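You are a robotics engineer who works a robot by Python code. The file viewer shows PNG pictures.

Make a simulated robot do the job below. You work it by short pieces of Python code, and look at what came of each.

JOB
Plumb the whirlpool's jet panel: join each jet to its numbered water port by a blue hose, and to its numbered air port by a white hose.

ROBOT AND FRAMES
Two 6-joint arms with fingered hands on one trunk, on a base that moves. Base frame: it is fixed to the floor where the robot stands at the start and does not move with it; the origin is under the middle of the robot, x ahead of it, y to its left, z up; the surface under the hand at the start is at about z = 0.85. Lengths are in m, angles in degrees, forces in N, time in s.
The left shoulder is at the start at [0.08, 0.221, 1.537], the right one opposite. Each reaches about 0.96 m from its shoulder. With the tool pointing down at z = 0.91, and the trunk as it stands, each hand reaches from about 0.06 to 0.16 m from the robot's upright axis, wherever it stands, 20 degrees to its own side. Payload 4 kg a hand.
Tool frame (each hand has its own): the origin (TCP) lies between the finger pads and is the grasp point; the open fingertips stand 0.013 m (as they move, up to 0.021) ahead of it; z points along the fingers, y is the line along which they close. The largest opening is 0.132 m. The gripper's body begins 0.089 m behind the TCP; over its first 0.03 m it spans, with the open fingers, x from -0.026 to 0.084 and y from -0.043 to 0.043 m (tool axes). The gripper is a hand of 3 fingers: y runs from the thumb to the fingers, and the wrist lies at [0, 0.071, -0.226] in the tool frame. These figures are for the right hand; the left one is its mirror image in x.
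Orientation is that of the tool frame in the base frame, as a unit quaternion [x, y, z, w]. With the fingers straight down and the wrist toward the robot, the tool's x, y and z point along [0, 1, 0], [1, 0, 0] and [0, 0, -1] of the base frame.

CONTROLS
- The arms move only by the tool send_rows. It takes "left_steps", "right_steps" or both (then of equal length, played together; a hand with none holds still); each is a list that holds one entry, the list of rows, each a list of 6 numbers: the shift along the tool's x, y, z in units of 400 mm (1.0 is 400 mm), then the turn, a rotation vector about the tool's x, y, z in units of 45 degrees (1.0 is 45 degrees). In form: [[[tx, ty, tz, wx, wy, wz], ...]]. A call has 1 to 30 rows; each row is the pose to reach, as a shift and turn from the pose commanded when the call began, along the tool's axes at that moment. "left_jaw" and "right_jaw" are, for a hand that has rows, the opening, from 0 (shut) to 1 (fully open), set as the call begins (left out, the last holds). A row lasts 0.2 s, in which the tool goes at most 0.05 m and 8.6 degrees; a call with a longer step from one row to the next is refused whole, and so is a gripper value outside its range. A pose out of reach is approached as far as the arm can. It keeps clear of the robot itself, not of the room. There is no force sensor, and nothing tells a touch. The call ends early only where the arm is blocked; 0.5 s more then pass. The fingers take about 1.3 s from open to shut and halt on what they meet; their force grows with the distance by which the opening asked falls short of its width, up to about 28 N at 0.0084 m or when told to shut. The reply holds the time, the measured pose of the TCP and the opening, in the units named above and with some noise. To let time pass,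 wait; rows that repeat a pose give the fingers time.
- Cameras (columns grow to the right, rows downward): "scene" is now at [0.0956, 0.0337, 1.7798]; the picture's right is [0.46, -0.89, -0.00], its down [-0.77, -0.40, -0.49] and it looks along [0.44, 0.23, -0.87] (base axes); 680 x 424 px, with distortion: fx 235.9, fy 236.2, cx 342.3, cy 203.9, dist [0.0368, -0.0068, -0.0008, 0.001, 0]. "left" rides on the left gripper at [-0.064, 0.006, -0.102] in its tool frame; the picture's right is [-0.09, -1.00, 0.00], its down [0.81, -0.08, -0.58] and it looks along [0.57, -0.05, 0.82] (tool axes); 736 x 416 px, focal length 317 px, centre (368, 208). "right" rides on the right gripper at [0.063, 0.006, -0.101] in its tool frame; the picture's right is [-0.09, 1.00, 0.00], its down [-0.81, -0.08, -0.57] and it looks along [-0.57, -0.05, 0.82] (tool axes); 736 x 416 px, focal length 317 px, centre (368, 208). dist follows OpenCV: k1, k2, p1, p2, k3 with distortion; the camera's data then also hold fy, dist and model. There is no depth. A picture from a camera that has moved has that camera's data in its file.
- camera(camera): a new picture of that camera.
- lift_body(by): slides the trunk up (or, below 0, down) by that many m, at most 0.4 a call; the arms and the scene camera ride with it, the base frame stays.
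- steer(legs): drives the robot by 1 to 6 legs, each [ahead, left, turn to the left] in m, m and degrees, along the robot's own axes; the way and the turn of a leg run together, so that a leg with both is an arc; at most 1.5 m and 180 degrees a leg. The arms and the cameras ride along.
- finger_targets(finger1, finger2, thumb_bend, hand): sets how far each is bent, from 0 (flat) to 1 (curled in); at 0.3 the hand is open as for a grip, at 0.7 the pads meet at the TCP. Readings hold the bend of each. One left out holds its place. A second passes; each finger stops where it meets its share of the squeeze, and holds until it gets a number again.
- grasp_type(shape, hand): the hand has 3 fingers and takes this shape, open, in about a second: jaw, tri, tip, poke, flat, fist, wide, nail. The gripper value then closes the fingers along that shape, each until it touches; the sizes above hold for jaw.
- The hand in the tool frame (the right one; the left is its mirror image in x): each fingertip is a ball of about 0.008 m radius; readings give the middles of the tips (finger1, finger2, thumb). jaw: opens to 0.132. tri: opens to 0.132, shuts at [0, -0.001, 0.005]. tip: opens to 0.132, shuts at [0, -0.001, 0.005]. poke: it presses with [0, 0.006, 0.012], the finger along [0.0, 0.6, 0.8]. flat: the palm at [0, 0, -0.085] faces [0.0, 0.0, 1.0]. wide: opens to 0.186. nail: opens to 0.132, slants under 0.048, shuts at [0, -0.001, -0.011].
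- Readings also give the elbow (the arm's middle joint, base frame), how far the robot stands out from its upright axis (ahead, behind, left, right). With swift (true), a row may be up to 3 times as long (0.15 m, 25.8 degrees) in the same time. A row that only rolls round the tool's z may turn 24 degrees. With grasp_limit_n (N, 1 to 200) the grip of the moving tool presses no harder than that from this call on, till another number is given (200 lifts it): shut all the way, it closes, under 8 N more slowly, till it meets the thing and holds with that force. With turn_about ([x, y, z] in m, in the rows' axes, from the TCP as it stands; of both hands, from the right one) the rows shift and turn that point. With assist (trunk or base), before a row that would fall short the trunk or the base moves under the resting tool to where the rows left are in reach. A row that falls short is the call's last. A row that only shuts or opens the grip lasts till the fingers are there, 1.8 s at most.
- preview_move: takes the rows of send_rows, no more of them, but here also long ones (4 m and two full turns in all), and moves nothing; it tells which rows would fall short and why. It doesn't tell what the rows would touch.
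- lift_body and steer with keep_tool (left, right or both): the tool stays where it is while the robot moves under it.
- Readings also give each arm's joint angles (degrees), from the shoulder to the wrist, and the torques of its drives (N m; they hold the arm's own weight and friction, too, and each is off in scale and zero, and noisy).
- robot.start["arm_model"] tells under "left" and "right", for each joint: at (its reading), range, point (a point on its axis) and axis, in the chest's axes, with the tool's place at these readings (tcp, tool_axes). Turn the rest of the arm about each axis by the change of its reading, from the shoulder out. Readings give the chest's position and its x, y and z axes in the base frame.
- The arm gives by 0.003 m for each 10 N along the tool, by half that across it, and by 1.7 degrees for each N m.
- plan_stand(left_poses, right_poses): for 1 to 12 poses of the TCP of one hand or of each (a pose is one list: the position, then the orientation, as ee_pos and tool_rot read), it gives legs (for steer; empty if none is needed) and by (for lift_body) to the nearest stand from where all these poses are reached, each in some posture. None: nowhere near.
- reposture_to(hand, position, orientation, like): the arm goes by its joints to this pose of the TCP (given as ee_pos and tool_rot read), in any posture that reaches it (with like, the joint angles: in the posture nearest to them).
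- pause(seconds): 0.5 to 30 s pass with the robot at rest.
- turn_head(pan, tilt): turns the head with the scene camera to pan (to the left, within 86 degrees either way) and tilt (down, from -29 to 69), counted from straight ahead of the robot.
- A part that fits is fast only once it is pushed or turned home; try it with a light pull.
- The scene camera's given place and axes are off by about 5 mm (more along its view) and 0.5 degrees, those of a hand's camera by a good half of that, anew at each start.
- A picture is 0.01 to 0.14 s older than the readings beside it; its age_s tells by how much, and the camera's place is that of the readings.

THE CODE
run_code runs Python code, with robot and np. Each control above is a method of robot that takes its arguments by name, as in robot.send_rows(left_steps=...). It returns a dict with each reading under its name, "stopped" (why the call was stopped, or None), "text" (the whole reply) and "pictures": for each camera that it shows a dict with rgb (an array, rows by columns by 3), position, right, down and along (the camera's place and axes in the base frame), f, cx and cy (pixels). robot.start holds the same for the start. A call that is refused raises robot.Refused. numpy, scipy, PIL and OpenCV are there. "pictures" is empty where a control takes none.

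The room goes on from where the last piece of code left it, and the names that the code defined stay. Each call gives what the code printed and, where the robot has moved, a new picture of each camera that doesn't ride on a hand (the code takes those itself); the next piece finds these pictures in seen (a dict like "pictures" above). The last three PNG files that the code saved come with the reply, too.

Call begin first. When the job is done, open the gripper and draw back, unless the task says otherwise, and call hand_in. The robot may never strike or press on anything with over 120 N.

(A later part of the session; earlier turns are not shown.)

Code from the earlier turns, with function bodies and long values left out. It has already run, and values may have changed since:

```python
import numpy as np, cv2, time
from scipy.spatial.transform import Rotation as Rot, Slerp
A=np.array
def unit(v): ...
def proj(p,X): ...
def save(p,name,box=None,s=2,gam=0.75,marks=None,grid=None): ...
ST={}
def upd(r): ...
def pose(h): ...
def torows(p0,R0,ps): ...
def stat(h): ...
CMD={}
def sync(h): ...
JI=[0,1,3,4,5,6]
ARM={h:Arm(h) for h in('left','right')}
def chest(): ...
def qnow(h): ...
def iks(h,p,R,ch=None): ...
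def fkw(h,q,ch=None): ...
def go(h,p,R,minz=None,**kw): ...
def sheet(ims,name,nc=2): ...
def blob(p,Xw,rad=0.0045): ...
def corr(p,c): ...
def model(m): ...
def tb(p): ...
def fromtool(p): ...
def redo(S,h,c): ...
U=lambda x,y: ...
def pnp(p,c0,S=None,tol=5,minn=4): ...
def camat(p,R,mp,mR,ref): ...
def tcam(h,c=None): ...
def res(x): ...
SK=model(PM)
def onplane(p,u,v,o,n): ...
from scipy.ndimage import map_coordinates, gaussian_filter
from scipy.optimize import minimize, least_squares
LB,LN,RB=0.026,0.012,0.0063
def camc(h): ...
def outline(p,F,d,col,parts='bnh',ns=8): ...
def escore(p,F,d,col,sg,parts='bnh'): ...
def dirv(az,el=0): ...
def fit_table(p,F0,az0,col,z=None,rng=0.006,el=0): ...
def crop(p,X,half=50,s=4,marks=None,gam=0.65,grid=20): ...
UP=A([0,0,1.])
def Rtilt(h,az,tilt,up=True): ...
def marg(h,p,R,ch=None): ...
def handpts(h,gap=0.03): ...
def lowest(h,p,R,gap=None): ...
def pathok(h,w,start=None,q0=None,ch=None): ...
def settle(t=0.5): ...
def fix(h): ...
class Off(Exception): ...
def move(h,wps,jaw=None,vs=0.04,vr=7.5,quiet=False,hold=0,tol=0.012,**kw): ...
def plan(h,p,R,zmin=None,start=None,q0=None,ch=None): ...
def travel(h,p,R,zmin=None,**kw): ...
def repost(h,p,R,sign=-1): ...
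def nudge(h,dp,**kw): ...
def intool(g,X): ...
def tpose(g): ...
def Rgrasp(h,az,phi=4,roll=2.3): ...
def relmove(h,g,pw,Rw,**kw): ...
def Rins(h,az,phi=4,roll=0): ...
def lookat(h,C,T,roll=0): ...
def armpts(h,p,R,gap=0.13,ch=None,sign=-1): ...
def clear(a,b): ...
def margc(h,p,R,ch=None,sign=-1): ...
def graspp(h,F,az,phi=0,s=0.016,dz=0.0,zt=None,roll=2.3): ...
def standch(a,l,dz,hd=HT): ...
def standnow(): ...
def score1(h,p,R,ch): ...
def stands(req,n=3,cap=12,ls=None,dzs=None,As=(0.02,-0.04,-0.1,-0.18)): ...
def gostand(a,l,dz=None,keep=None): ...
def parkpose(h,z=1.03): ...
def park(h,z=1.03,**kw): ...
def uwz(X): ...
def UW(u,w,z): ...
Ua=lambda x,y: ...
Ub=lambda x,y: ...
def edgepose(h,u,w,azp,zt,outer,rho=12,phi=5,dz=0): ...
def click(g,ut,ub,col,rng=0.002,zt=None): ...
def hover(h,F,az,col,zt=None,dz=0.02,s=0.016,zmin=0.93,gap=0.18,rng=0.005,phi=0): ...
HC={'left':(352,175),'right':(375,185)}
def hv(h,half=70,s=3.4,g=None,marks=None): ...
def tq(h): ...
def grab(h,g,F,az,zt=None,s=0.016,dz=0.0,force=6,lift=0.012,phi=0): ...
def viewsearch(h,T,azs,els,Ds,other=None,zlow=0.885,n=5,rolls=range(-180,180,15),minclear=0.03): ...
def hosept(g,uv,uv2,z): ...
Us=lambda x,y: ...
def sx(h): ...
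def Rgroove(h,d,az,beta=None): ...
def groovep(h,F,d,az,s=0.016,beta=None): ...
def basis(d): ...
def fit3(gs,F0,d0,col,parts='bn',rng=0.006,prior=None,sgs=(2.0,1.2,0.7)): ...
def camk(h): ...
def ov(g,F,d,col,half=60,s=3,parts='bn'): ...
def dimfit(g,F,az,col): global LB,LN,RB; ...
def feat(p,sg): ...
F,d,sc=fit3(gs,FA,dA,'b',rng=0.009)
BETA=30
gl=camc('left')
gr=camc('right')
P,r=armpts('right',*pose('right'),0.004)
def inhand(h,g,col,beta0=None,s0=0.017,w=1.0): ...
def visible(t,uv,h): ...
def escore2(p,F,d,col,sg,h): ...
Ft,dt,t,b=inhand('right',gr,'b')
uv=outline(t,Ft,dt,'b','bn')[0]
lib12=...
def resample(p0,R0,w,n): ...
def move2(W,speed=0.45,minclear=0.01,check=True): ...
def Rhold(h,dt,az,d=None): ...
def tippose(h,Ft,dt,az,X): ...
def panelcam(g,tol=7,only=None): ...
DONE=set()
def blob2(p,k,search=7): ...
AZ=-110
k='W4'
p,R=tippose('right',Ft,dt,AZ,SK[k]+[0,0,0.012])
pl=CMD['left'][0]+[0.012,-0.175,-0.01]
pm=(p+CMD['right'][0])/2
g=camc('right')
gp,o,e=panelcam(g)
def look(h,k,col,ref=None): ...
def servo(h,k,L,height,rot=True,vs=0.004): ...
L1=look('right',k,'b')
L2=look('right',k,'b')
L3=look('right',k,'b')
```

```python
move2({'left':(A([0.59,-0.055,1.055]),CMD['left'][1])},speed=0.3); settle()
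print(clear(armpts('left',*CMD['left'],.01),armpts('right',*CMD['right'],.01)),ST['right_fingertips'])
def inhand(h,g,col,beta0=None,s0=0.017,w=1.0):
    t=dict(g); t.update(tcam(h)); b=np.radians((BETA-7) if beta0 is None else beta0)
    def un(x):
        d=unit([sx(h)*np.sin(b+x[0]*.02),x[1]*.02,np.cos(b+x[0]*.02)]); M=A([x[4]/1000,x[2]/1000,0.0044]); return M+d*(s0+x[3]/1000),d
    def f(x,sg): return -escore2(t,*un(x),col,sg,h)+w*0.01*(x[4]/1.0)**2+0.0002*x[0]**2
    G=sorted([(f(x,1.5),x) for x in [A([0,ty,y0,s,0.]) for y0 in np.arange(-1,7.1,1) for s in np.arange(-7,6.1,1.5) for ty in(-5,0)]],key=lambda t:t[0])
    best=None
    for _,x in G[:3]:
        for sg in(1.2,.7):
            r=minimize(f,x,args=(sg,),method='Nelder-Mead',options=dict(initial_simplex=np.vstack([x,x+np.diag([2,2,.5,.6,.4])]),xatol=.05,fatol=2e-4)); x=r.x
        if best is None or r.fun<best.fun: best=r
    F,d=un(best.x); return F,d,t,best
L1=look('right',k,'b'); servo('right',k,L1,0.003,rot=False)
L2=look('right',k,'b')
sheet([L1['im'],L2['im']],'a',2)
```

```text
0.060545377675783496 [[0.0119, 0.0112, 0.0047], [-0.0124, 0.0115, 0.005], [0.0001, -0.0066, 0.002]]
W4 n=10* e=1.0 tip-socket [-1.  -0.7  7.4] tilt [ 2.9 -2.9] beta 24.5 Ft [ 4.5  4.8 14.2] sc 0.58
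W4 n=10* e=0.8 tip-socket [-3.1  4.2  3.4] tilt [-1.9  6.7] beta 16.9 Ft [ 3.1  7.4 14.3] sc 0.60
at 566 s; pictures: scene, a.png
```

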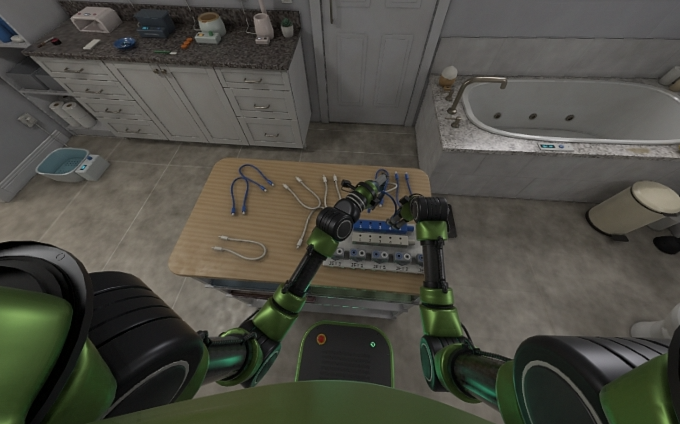

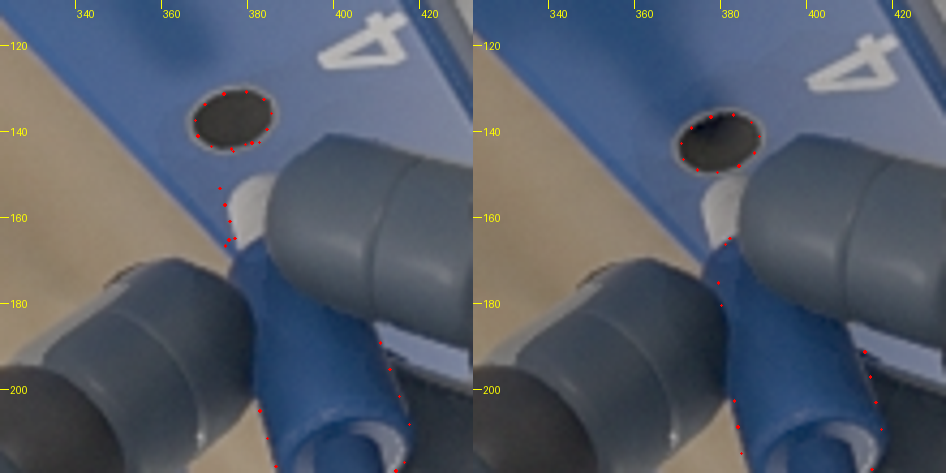

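```python
move2({'left':(CMD['left'][0]+[0,0.0,0.04],CMD['left'][1]),'right':(CMD['right'][0]+[0,-0.02,0.045],CMD['right'][1])},speed=0.3)
move('right',CMD['right'],jaw=0.5,hold=6,quiet=True,grasp_limit_n=200); print(ST['right_fingertips'])
nudge('right',dirv(AZ)*0.045,vs=0.01,quiet=True); settle(1)
g=camk('right'); save(g,'a',s=1.5,gam=.65,grid=50)
```

```text
[[0.0122, 0.0405, 0.0058], [-0.0118, 0.0403, 0.0049], [0.0, -0.0426, 0.0038]]
at 573 s; pictures: scene, a.png
```

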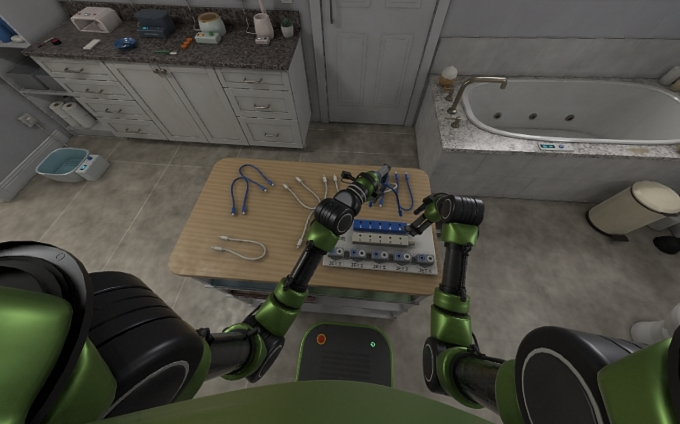

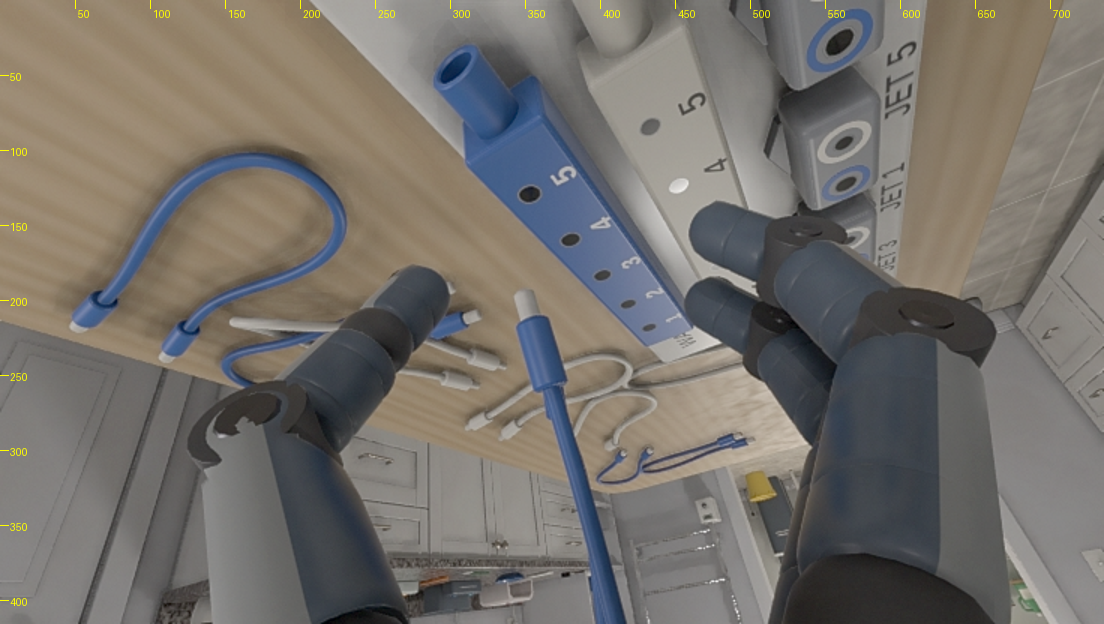

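```python
def evec(d,az): return unit(dirv(az)-d*(dirv(az)@d))
def survey(h,F,d,azs,col,rng=0.009,off=0.04,jaw=0.6):
    gs=[]
    for a in azs:
        p,R=groovep(h,F,d,a); P=p+evec(d,a)*off
        if jaw is not None: move(h,CMD[h],jaw=jaw,quiet=True,grasp_limit_n=200); jaw=None
        move2({h:plan(h,P,R)[1]},speed=0.8); settle(); gs.append(camk(h))
    F,d,sc=fit3(gs,F,d,col,rng=rng); print('survey',F,d,round(sc,2))
    return F,d,[ov(g,F,d,col,55,4.3) for g in gs]
def take(h,F,d,az,col,s=0.018,force=8,beta=None):
    p,R=groovep(h,F,d,az,s=s,beta=beta); e=evec(d,az)
    move(h,(p+e*0.03,R),jaw=0.27,hold=3,quiet=True,grasp_limit_n=200)
    move(h,(p+e*0.012,R),vs=0.008,quiet=True); settle(); g=camk(h)
    Fi,di,sc=fit3([g],F,d,col,rng=0.003,sgs=(1.2,.7)); r=unit(Fi-g['position']); F2=Fi+r*((F-Fi)@r)*0.75
    print('take: shift',((F2-F)*1000).round(1),'depth diff %.1f'%((Fi-F)@r*1000),'sc %.2f'%sc)
    p,R=groovep(h,F2,d,az,s=s,beta=beta); move(h,(p,R),vs=0.006,quiet=True); settle(); ims=[crop(camc(h),(HC[h][0],175),55,4.3)]
    move(h,CMD[h],jaw=0,hold=8,grasp_limit_n=force,quiet=True); settle(); print(ST[h+'_fingertips'],ST[h+'_finger_gap'])
    g=camc(h); Ft,dt,t,b=inhand(h,g,col,s0=s); uv=outline(t,Ft,dt,col,'bn')[0]
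    print('inhand Ft',(Ft*1000).round(1),'dt',dt.round(2),'beta %.1f'%np.degrees(np.arctan2(abs(dt[0]),dt[2])),'s %.1f'%((Ft-[0,Ft[1],.0044])@dt*1000),'sc %.2f'%-b.fun)
    ims.append(crop(t,(HC[h][0],175),55,4.3,uv[visible(t,uv,h)]))
    return Ft,dt,ims
F=CMD['left'][0]+[-0.018,-0.08,-0.148]
F,d,ims=survey('right',F,d,[-145,-100],'b')
BETA=35
Ft,dt,i2=take('right',F,d,-105,'b',s=0.018,force=7)
sheet(ims+i2,'a',2)
```

```text
survey [ 0.5716 -0.1378  0.9497] [ 0.0336 -0.3248 -0.9452] 0.63
take: shift [-0.4  0.1 -0.6] depth diff 1.7 sc 0.70
[[0.0113, 0.0088, 0.005], [-0.0119, 0.0066, 0.0052], [0.0004, -0.011, 0.0029]] 0.0046
inhand Ft [ 7.6  0.2 21.3] dt [ 0.41 -0.07  0.91] beta 24.5 s 18.5 sc 0.61
at 589 s; pictures: scene, a.png
```

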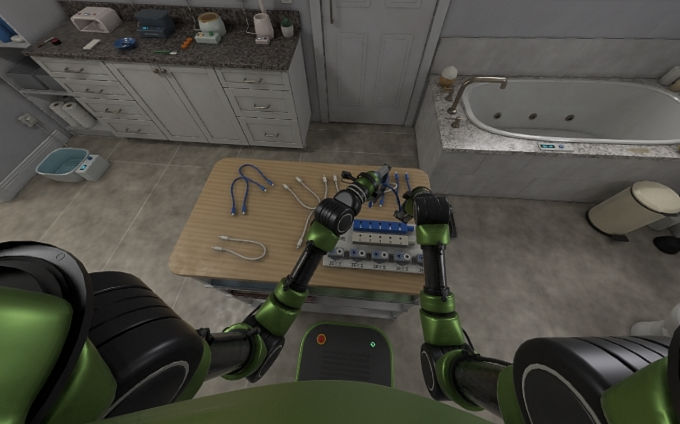

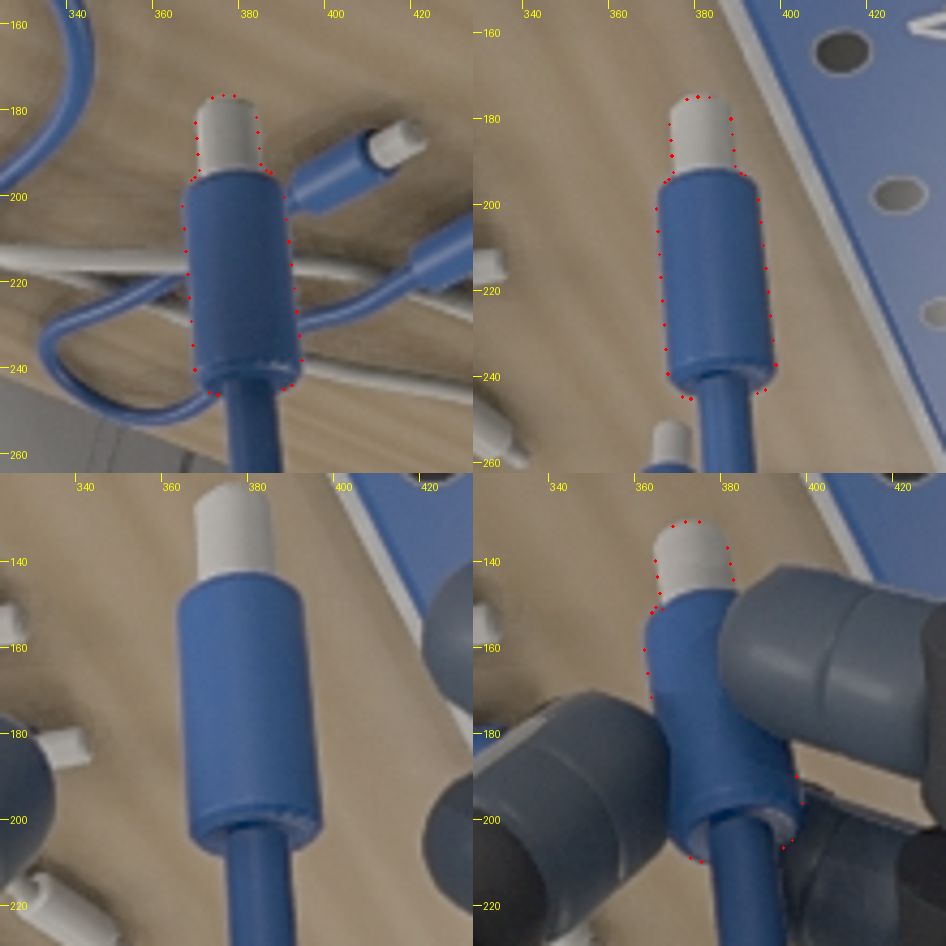

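```python
BETA=31
AZ=-110
p,R=tippose('right',Ft,dt,AZ,SK[k]+[0,0,0.010])
move2({'right':[(p+[0,0,.012],R),(p,R)],'left':(A([0.585,-0.042,1.048]),CMD['left'][1])},speed=0.3); settle(1)
L1=look('right',k,'b'); servo('right',k,L1,0.006)
L2=look('right',k,'b'); servo('right',k,L2,0.002,rot=False)
L3=look('right',k,'b')
sheet([L1['im'],L2['im'],L3['im']],'a',3)
```

```text
W4 n=8* e=0.9 tip-socket [ 0.6  1.8 11.3] tilt [1.7 1.4] beta 22.6 Ft [ 7.   0.2 21.6] sc 0.63
W4 n=10* e=0.9 tip-socket [-0.1  0.   5.3] tilt [-0.4  0.3] beta 22.4 Ft [ 7.2  0.  21.6] sc 0.59
W4 n=9 e=0.9 tip-socket [ 0.1 -0.7  1.9] tilt [-0.2 -0.4] beta 22.9 Ft [ 7.3  0.1 21.3] sc 0.59
at 598 s; pictures: scene, a.png
```

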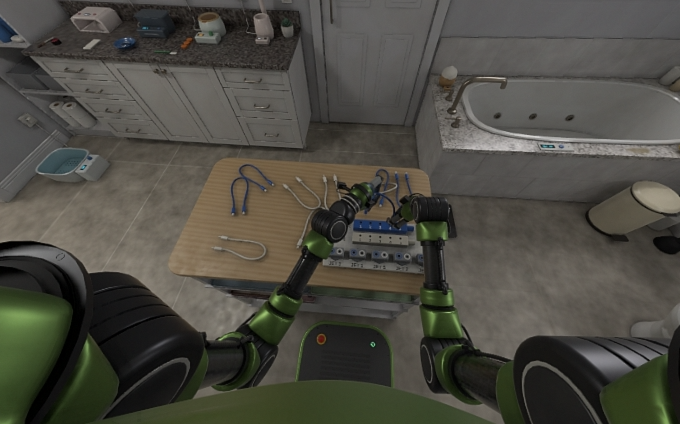

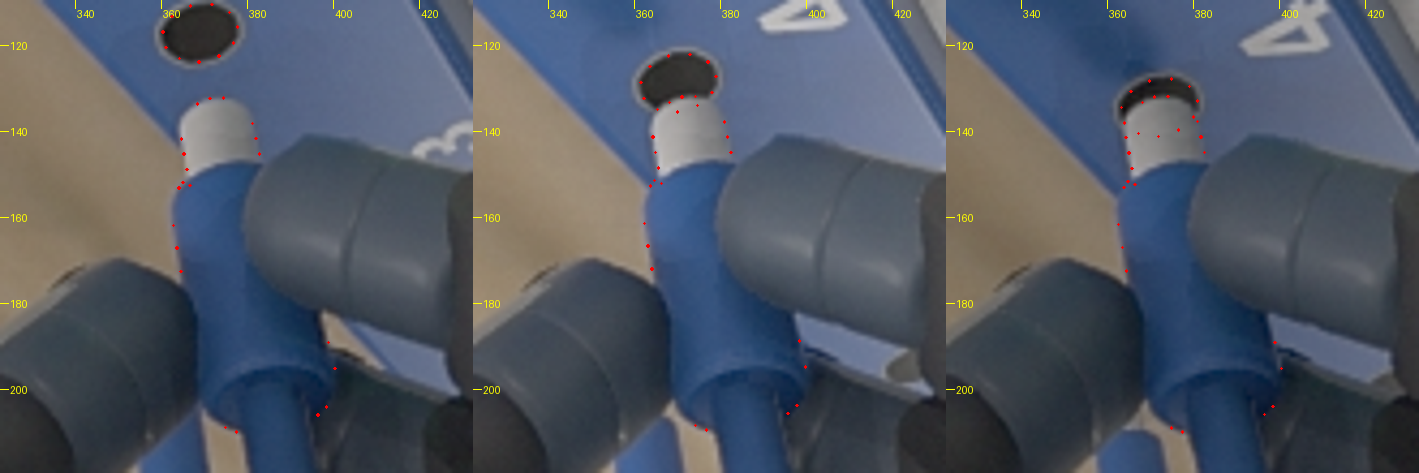

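```python
def fz(h,t0):
    """rough upward force on the tool from the change of the drive torques"""
    c,C=chest(); p,R,axs,pts=ARM[h].fk(qnow(h),True); J=np.cross(axs,p-pts)@C.T
    dt_=(tq(h)-t0)[JI]; w=A([.3,1,1.3,1,1.5,0]); a=J[:,2]*w
    return -float(a@(dt_*w)/(a@a))
t0=tq('right'); ims=[]
nudge('right',[0,0.0004,0],quiet=True)
for i in range(5):
    nudge('right',[0,0,-0.002],vs=0.002,quiet=True); settle()
    print(i,'F %.1f'%fz('right',t0),((pose('right')[0]-CMD['right'][0])*1000).round(1)); L=look('right',k,'b'); ims.append(L['im'])
    if fz('right',t0)>7: break
sheet(ims,'a',3)
```

```text
0 F -0.4 [ 0.5 -0.1  0.3]
W4 n=9 e=0.9 tip-socket [-0.1 -0.3  0.1] tilt [-0.3 -0.4] beta 22.9 Ft [ 7.2  0.1 21.4] sc 0.58
1 F 0.9 [-1.  -0.6 -1.1]
W4 n=9 e=0.7 tip-socket [ 0.2 -0.5 -2.5] tilt [ 0.3 -1.5] beta 23.7 Ft [ 7.4 -0.2 21.2] sc 0.55
2 F 2.6 [ 1.5 -0.2  0.7]
W4 n=9 e=0.9 tip-socket [ 0.3 -0.7 -2.4] tilt [ 1.  -1.7] beta 23.8 Ft [ 7.1 -0.1 20.5] sc 0.53
3 F 5.8 [0.6 0.1 1.2]
W4 n=9 e=0.7 tip-socket [ 0.3 -0.4 -2.5] tilt [ 2.  -1.9] beta 23.7 Ft [ 6.8 -0.1 20. ] sc 0.53
4 F 7.8 [-0.  -1.3  2.5]
W4 n=9 e=0.8 tip-socket [ 0.4 -0.3 -2.9] tilt [ 1.5 -0.9] beta 23.0 Ft [ 6.5  0.3 19.6] sc 0.53
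at 604 s; pictures: scene, a.png
```

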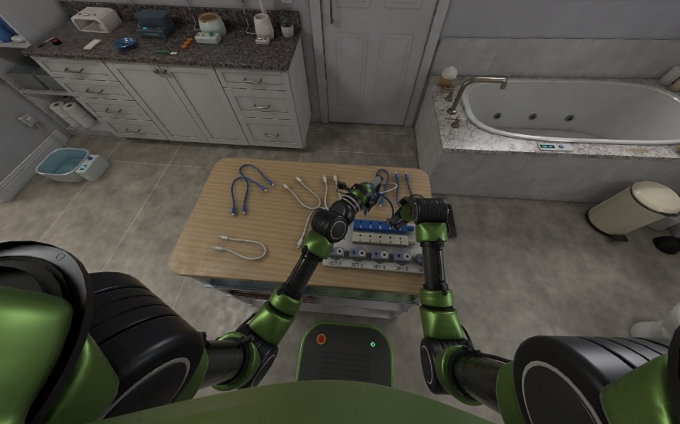

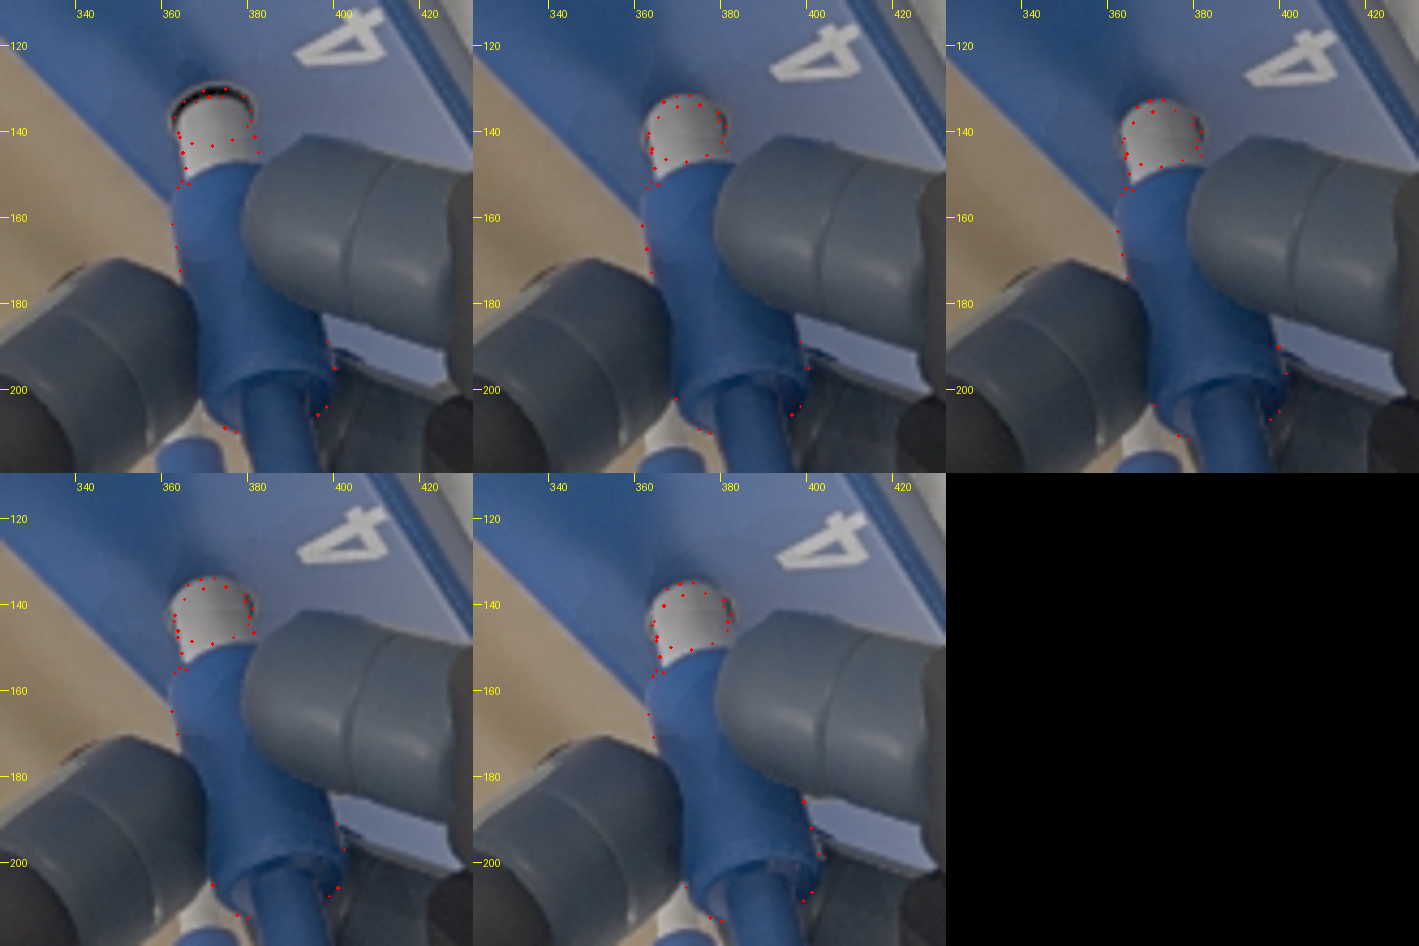

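```python
nudge('right',[0,0,0.0045],vs=0.002,quiet=True); settle(); ims=[]
print('F %.1f'%fz('right',t0)); L=look('right',k,'b'); ims.append(L['im'])
e=dirv(AZ); lat=np.cross(UP,e)
for dv in(lat*0.002,-lat*0.002-e*0.002,e*0.002):
    nudge('right',dv,vs=0.002,quiet=True); settle(); print('F %.1f'%fz('right',t0),'cam',uwz(pose('right')[0])); L=look('right',k,'b'); ims.append(L['im'])
sheet(ims,'a',2)
```

```text
F 1.0
W4 n=9 e=0.8 tip-socket [-0.1  0.3 -3.1] tilt [-0.2  1.2] beta 21.4 Ft [ 6.6  0.3 21.1] sc 0.53
F 0.5 cam [ 0.112  -0.0024  0.9276]
W4 n=9 e=0.7 tip-socket [ 1.4 -0.2 -2.7] tilt [-0.8  0.2] beta 22.6 Ft [ 6.9  0.4 20.9] sc 0.55
F 0.5 cam [ 0.1111 -0.0007  0.9282]
W4 n=9 e=0.8 tip-socket [-0.7  0.5 -2.4] tilt [-1.6 -2.7] beta 25.6 Ft [ 7.8  0.4 20.7] sc 0.53
F -0.5 cam [ 0.1125 -0.0006  0.9273]
W4 n=9 e=0.7 tip-socket [-0.2  0.3 -2.5] tilt [1.3 0.7] beta 21.4 Ft [ 6.6  0.2 21. ] sc 0.53
at 610 s; pictures: scene, a.png
```

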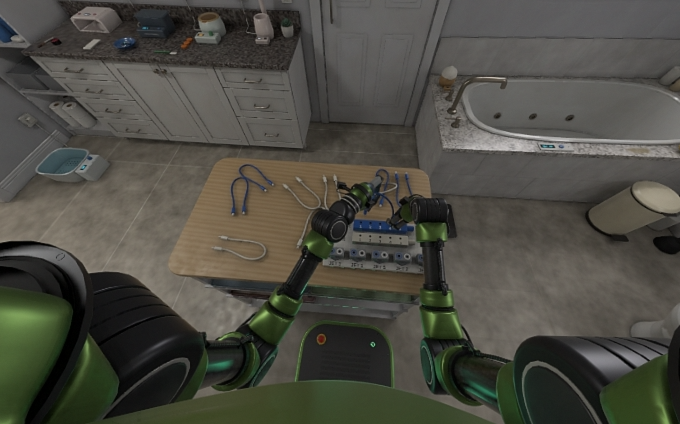

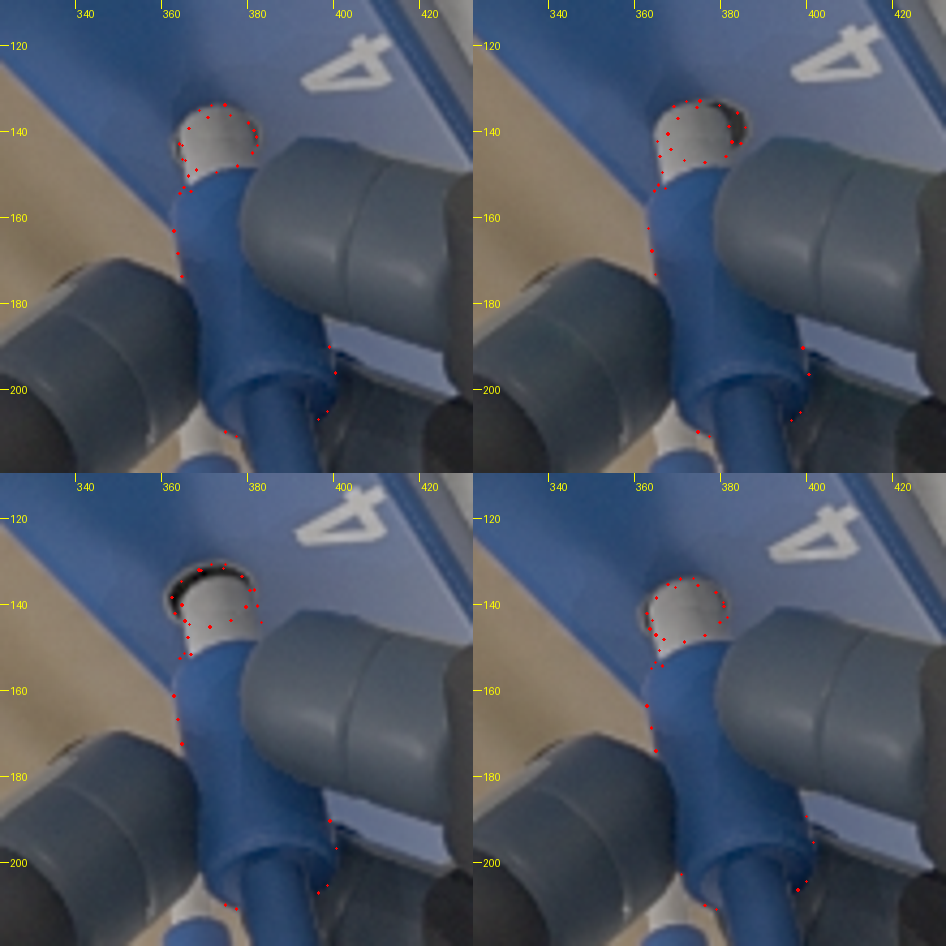

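```python
c=L['gp']['position']; r=unit(L['tip']-c); Xt=c+r*(SK[k][2]-c[2])/r[2]; print('touch tip',(Xt-SK[k])*1000,'along ray',(Xt-L['tip'])@r*1000, 'tool',L['tR'].inv().apply(Xt-L['tp']))
ims=[]
nudge('right',[0,0,-0.0012],quiet=True)
dv=(SK[k]-Xt); dv[2]=0; u=unit(dv)
for i in range(4):
    nudge('right',u*(0.002 if i==0 else 0.0012),vs=0.001,quiet=True); settle(); print('F %.1f'%fz('right',t0)); L=look('right',k,'b'); ims.append(L['im'])
sheet(ims,'a',2)
```

```text
touch tip [-0.8571 -2.1803  0.    ] along ray -3.5690911210415956 tool [ 0.0123 -0.0012  0.0288]
F -0.5
W4 n=9 e=0.8 tip-socket [-0.1  1.4 -3.8] tilt [-0.1 -0.4] beta 22.8 Ft [ 7.   0.4 20.8] sc 0.51
F 0.0
W4 n=9 e=0.8 tip-socket [ 0.1  1.2 -3.9] tilt [-0.1 -2.6] beta 24.9 Ft [ 7.5  0.2 20.5] sc 0.51
F -0.3
W4 n=9 e=0.8 tip-socket [ 0.1  1.  -4.2] tilt [-0.6 -6.2] beta 28.5 Ft [ 8.5  0.1 19.8] sc 0.51
F -2.0
W4 n=9 e=1.1 tip-socket [ 0.1  1.2 -4.2] tilt [-1.3 -6.5] beta 29.1 Ft [ 8.8  0.2 19.9] sc 0.52
at 615 s; pictures: scene, a.png
```

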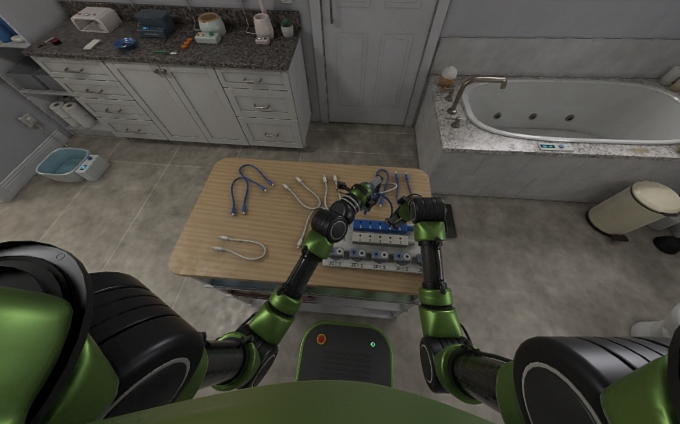

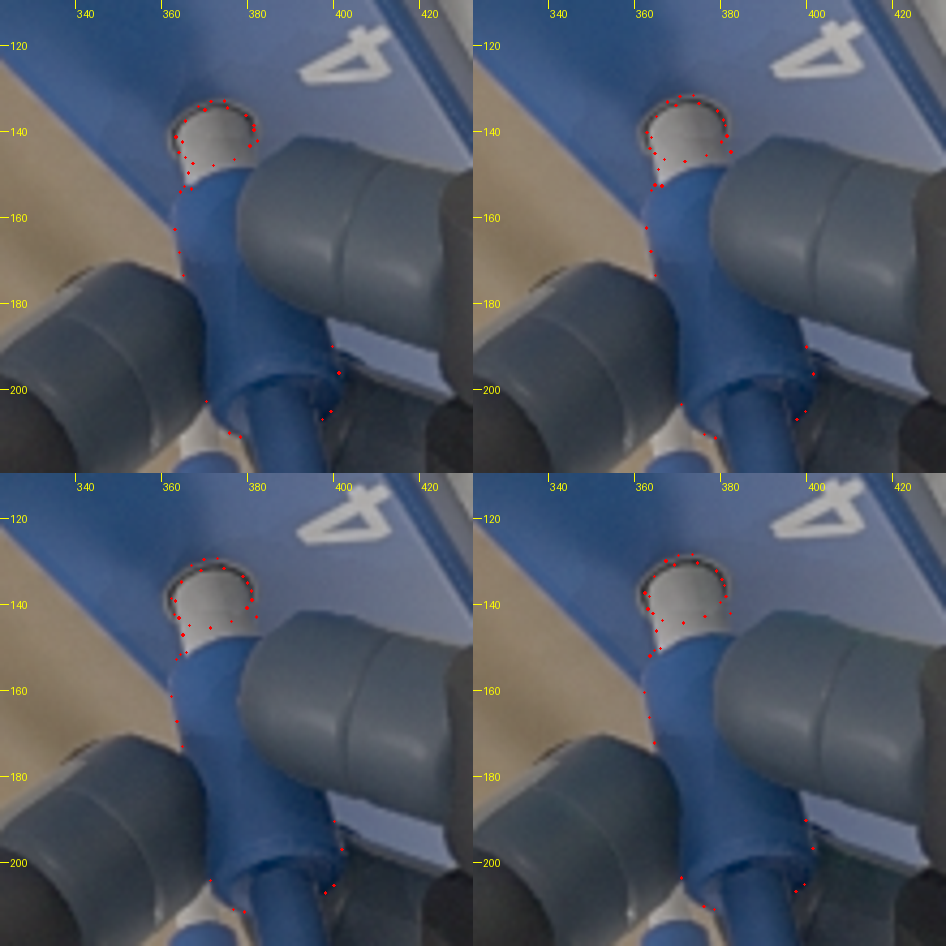

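```python
nudge('right',-u*0.004,vs=0.002,quiet=True); settle(); t0=tq('right'); ims=[]
for i in range(6):
    nudge('right',[0,0,-0.0025],vs=0.002,quiet=True); settle(); f=fz('right',t0)
    print(i,'F %.1f'%f,((pose('right')[0]-CMD['right'][0])*1000).round(1),ST['right_fingertips']); L=look('right',k,'b'); ims.append(L['im'])
    if f>11: break
sheet(ims,'a',3)
```

```text
0 F 2.0 [-0.7  0.9  1.1] [[0.0113, 0.0088, 0.005], [-0.0119, 0.0066, 0.0052], [0.0003, -0.0104, 0.003]]
W4 n=9 e=0.8 tip-socket [-0.6  3.9 -5.8] tilt [-0.5  3.6] beta 19.2 Ft [ 6.   0.9 20.9] sc 0.47
1 F 4.1 [-1.5 -0.6  0.6] [[0.0113, 0.0088, 0.005], [-0.0121, 0.0066, 0.005], [-0.0004, -0.0113, 0.0034]]
W4 n=9 e=0.6 tip-socket [ 0.1  1.2 -3.6] tilt [-2.6  1.1] beta 22.3 Ft [ 4.9 -0.  16.5] sc 0.41
2 F 5.4 [-2.  -0.2  1.1] [[0.0113, 0.0088, 0.005], [-0.0111, 0.0076, 0.0047], [0.0, -0.0098, 0.003]]
W4 n=9 e=0.8 tip-socket [ 0.1  1.4 -4. ] tilt [-1.7  1.4] beta 21.8 Ft [ 4.6  0.  16.1] sc 0.40
3 F 6.8 [-1.8 -0.1  3.5] [[0.0113, 0.0088, 0.005], [-0.0117, 0.0074, 0.0032], [0.0, -0.0098, 0.003]]
W4 n=8 e=0.7 tip-socket [ 0.5  2.5 -4.8] tilt [-0.2  2.5] beta 20.3 Ft [ 4.1 -0.  15.5] sc 0.41
4 F 7.1 [-1.4 -1.5  3.4] [[0.0113, 0.0088, 0.005], [-0.0119, 0.0062, 0.0047], [0.0, -0.0098, 0.003]]
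W4 n=8 e=0.8 tip-socket [ 0.5  2.6 -8.9] tilt [2.3 1.8] beta 20.2 Ft [ 4.3  0.6 17.7] sc 0.41
5 F 7.3 [-0.2  0.1  2.6] [[0.0119, 0.0075, 0.0048], [-0.0119, 0.0062, 0.0047], [0.0, -0.0098, 0.003]]
W4 n=8 e=0.7 tip-socket [-3.2  3.5 -9. ] tilt [-4.2  3.7] beta 20.4 Ft [ 3.7  3.7 14.4] sc 0.50
at 624 s; pictures: scene, a.png
```

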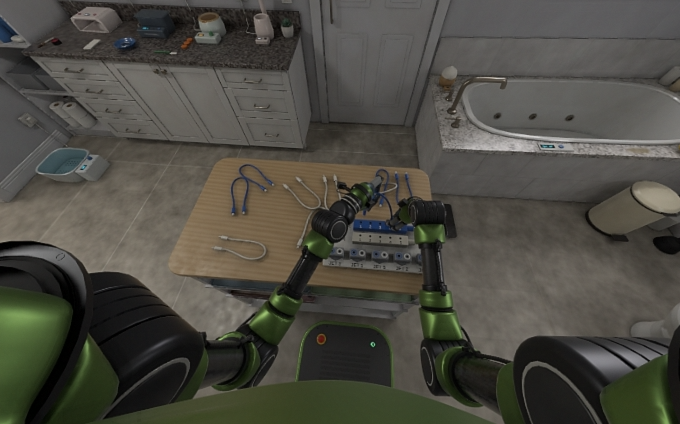

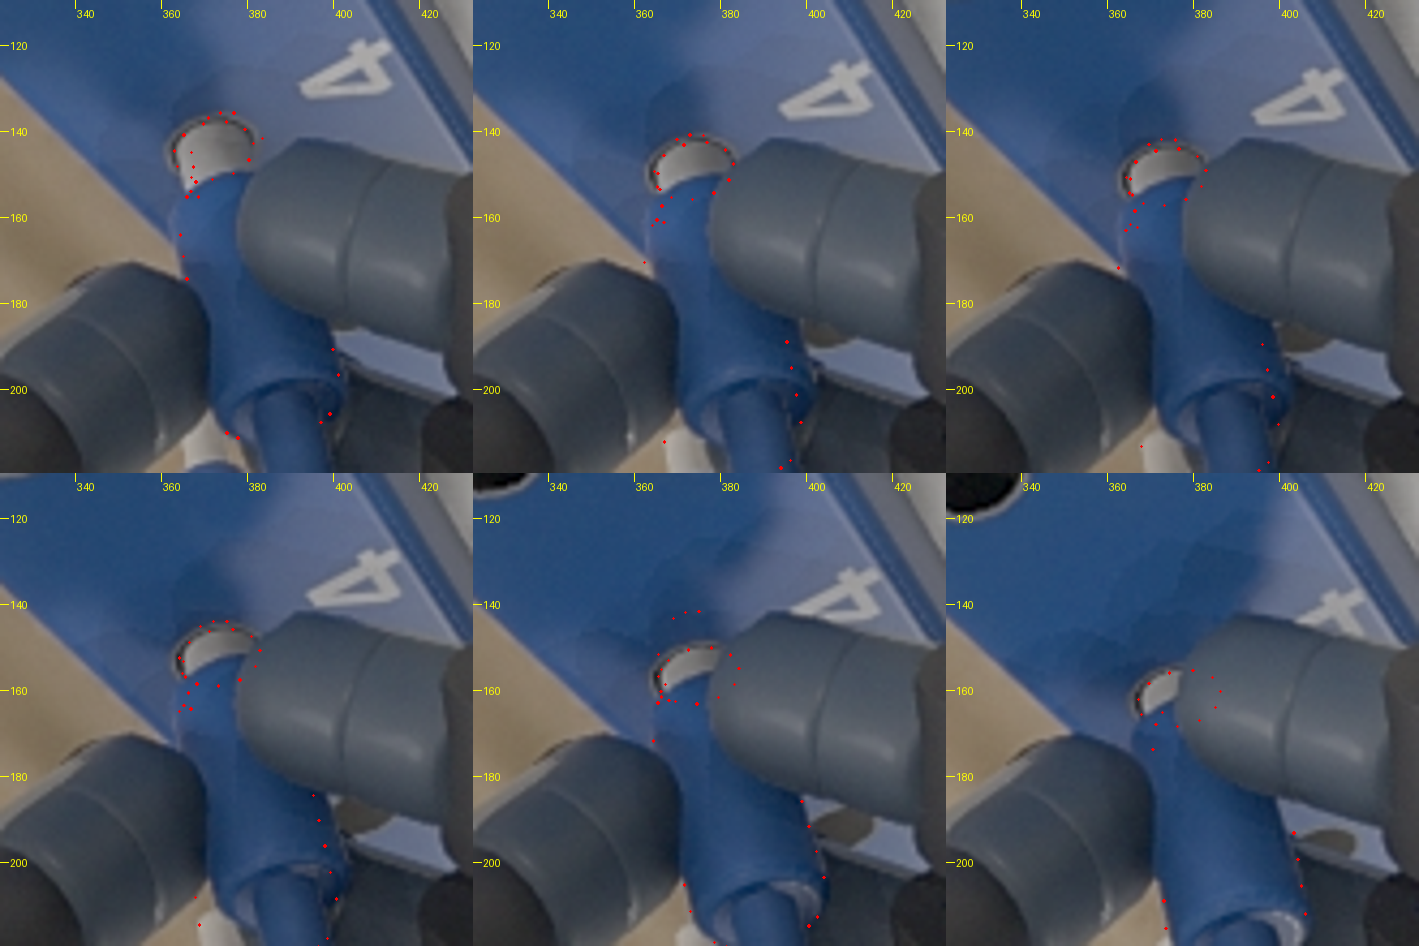

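```python
move('right',CMD['right'],jaw=0.25,hold=5,quiet=True,grasp_limit_n=200)
nudge('right',[0,0,0.012],vs=0.004,quiet=True); settle()
def standing(h,k,col):
    g=camc(h); gp,o,e=panelcam(g)
    def un(x):
        d=unit([x[1]*.02,x[2]*.02,-1]); return SK[k]+A([x[3],x[4],0])/1000-d*x[0]/1000,d
    def f(x,sg):
        F,d=un(x); uv,nn,W=outline(gp,F,d,col,'b'); return -escore(gp,F,d,col,sg,'b')+0.03*(x[3]**2+x[4]**2)+0.0004*(x[1]**2+x[2]**2)
    x=min([A([gp_,a,b,0,0.]) for gp_ in np.arange(-1,13,1.) for a in(-3,0,3) for b in(-3,0,3)],key=lambda x:f(x,1.5))
    for sg in(1.2,.7):
        r=minimize(f,x,args=(sg,),method='Nelder-Mead',options=dict(initial_simplex=np.vstack([x,x+np.diag([.6,2,2,.3,.3])]),xatol=.05,fatol=2e-4)); x=r.x
    F,d=un(x); print('standing',k,'n=%d'%len(o),'gap %.1f mm'%x[0],'tilt',np.degrees(d[:2]).round(1),'off',x[3:].round(1),'sc %.2f'%-r.fun)
    return dict(gp=gp,F=F,d=d,gap=x[0],im=ov(gp,F,d,col,55,4.3,'b'))
S1=standing('right',k,'b'); S1['im'].save('a.png')
```

```text
standing W4 n=9 gap 5.1 mm tilt [ 1.1 -0.5] off [0.  0.2] sc 0.56
at 630 s; pictures: scene, a.png
```

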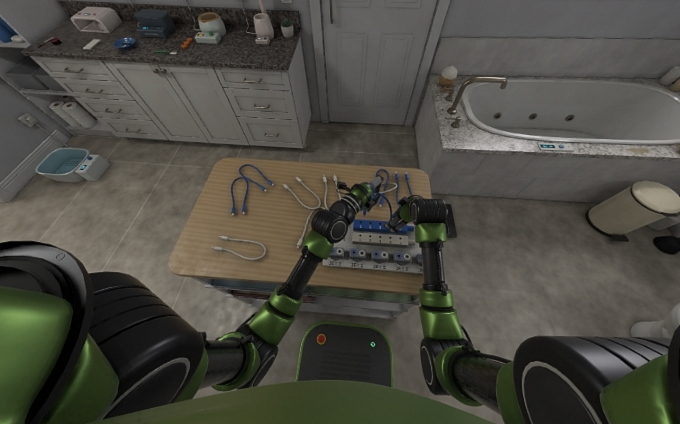

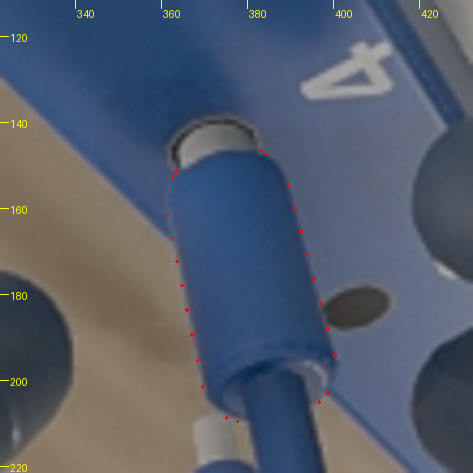

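```python
def relpanel(h,gp,pw,Rw,**kw): return relmove(h,gp,pw,Rw,**kw)
pw,Rw=groovep('right',S1['F'],-UP,AZ,s=0.019,beta=32); pw=pw+S1['gp']['along']*0.0015
relmove('right',S1['gp'],pw,Rw,vs=0.004,vr=4,quiet=True); settle(); ims=[crop(camc('right'),(378,170),55,4.3)]
move('right',CMD['right'],jaw=0,hold=8,grasp_limit_n=15,quiet=True); settle(); print(ST['right_fingertips']); t0=tq('right'); ims.append(crop(camc('right'),(378,170),55,4.3))
for i in range(4):
    nudge('right',[0,0,-0.003],vs=0.002,quiet=True); settle(); f=fz('right',t0)
    print(i,'F %.1f'%f,((pose('right')[0]-CMD['right'][0])*1000).round(1),ST['right_fingertips']); ims.append(crop(camc('right'),(378,170),55,4.3))
sheet(ims,'a',3)
```

```text
[[0.0119, 0.0106, 0.0047], [-0.012, 0.0112, 0.0057], [0.0005, -0.0092, 0.0034]]
0 F 4.7 [-1.9 -0.5  1.4] [[0.0119, 0.0106, 0.0047], [-0.012, 0.0112, 0.0057], [0.0005, -0.0092, 0.0034]]
1 F 9.2 [-1.2 -1.2  3.2] [[0.0119, 0.0106, 0.0047], [-0.012, 0.0118, 0.0049], [0.0005, -0.0092, 0.0034]]
2 F 11.9 [-0.1 -1.1  5.5] [[0.0119, 0.0106, 0.0047], [-0.012, 0.0118, 0.0049], [0.0005, -0.0092, 0.0034]]
3 F 10.1 [-0.9 -1.4  5.1] [[0.0119, 0.0106, 0.0047], [-0.012, 0.0118, 0.0049], [0.0005, -0.0092, 0.0034]]
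at 645 s; pictures: scene, a.png
```

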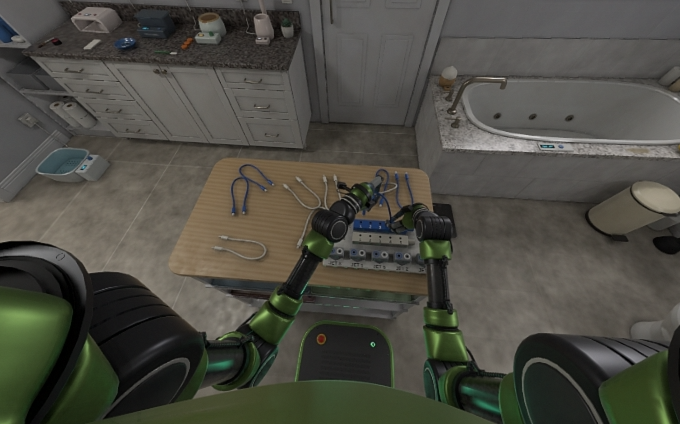

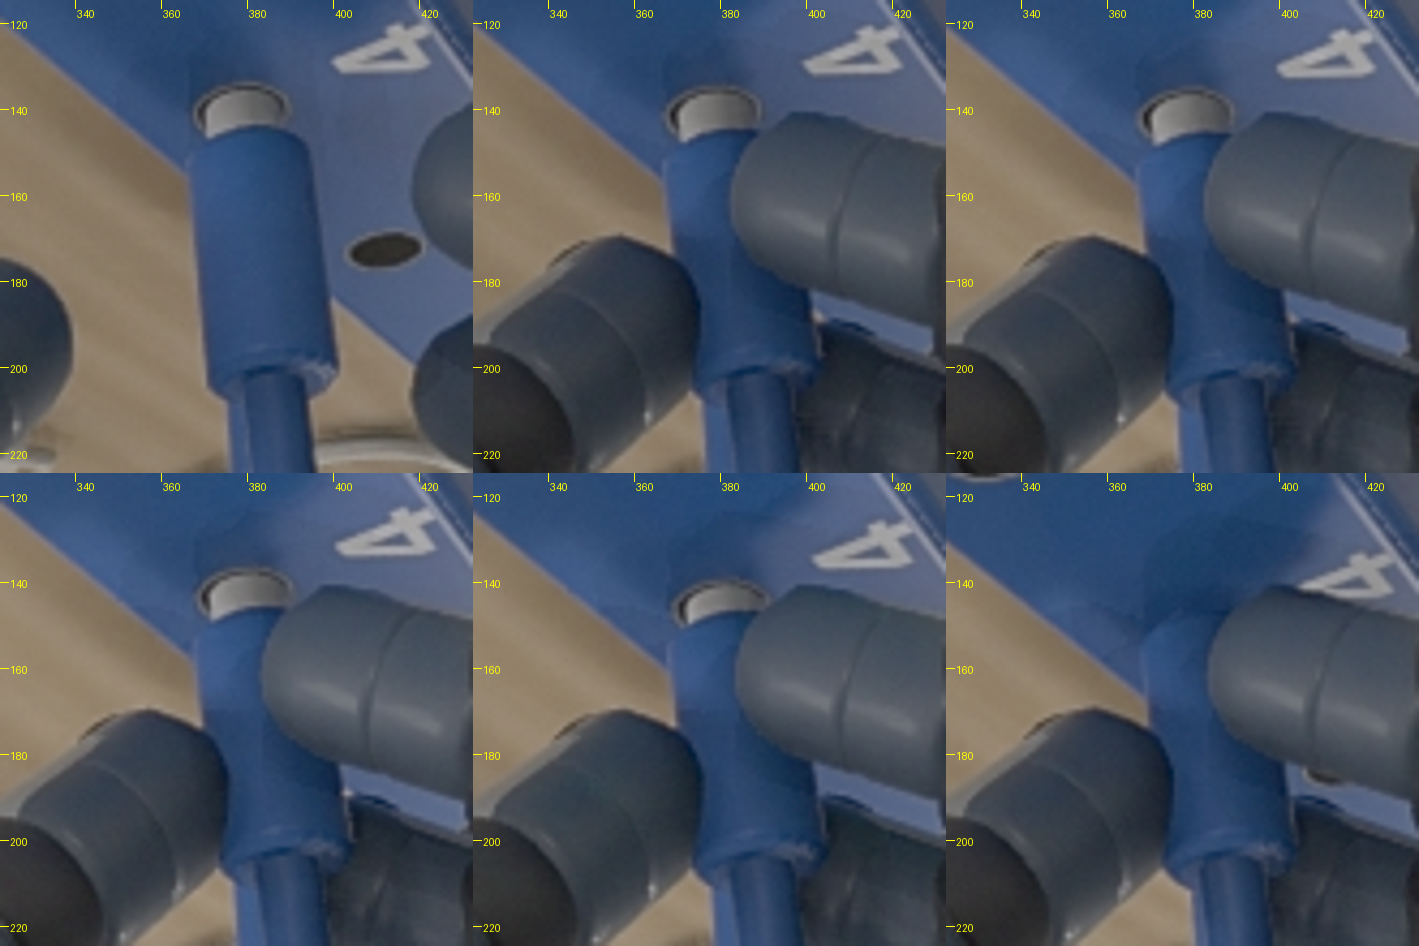

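```python
ims=[]
for i in range(2):
    nudge('right',[0,0,-0.0025],vs=0.002,quiet=True); settle(); f=fz('right',t0)
    print(i,'F %.1f'%f,((pose('right')[0]-CMD['right'][0])*1000).round(1),pose('right')[0][2]); ims.append(crop(camc('right'),(378,170),55,4.3))
for dz in(0.007,0.003):
    nudge('right',[0,0,dz],vs=0.002,quiet=True); settle(); print('F %.1f'%fz('right',t0),((pose('right')[0]-CMD['right'][0])*1000).round(1),pose('right')[0][2])
ims.append(crop(camc('right'),(378,170),55,4.3))
move('right',CMD['right'],jaw=0.25,hold=5,quiet=True,grasp_limit_n=200)
nudge('right',[0,0,0.005],vs=0.004,quiet=True); settle()
S1=standing('right',k,'b'); sheet(ims+[S1['im']],'a',2)
```

```text
0 F 13.4 [ 0.1 -0.6  7.4] 0.9157
1 F 17.9 [ 0.6 -1.4  9. ] 0.9148
F 6.7 [ 0.9 -1.6  2.4] 0.9152
F 2.0 [ 0.6 -0.7 -0.5] 0.9153
standing W4 n=6 gap -0.1 mm tilt [1.5 0.5] off [-0.   0.2] sc 0.53
at 653 s; pictures: scene, a.png
```

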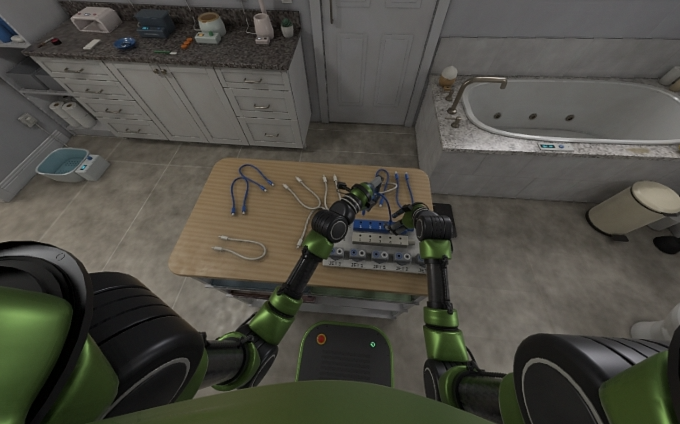

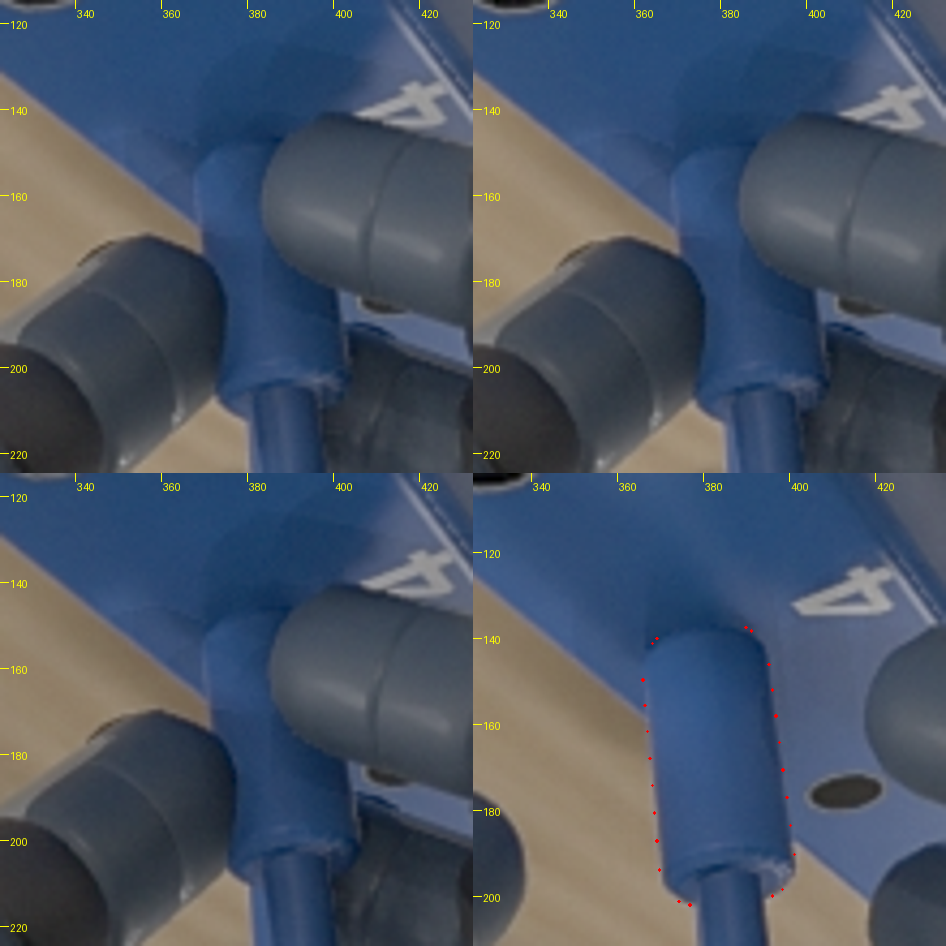

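```python
DONE.add('W4')
nudge('right',dirv(AZ)*0.04+UP*0.02,vs=0.01,quiet=True)
nudge('right',[0.02,-0.1,0.01],vs=0.03,jaw=0.6,quiet=True)
Hn=A([0.605,-0.135,1.062]); print(np.linalg.norm(Hn-SK['W4']-UP*LB),uwz(Hn))
move2({'left':[(A([0.6,-0.09,1.065]),CMD['left'][1]),(Hn,CMD['left'][1])]},speed=0.4); settle(1.5)
g=camk('right'); F=Hn+[0.011,0.016,-0.173]; save(g,'a',s=1.5,gam=.65,grid=50,marks=[proj(g,F)]); print(ST['left_finger_gap'])
```

```text
0.14962727698526593 [ 0.1388 -0.0453  1.062 ]
Traceback (most recent call last):
  File "code99", line 6, in <module>
    move2({'left':[(A([0.6,-0.09,1.065]),CMD['left'][1]),(Hn,CMD['left'][1])]},speed=0.4); settle(1.5)
    ~~~~~^^^^^^^^^^^^^^^^^^^^^^^^^^^^^^^^^^^^^^^^^^^^^^^^^^^^^^^^^^^^^^^^^^^^^^^^^^^^^^^^
Exception: no path left: margin -12 step 175
at 656 s; pictures: scene
```

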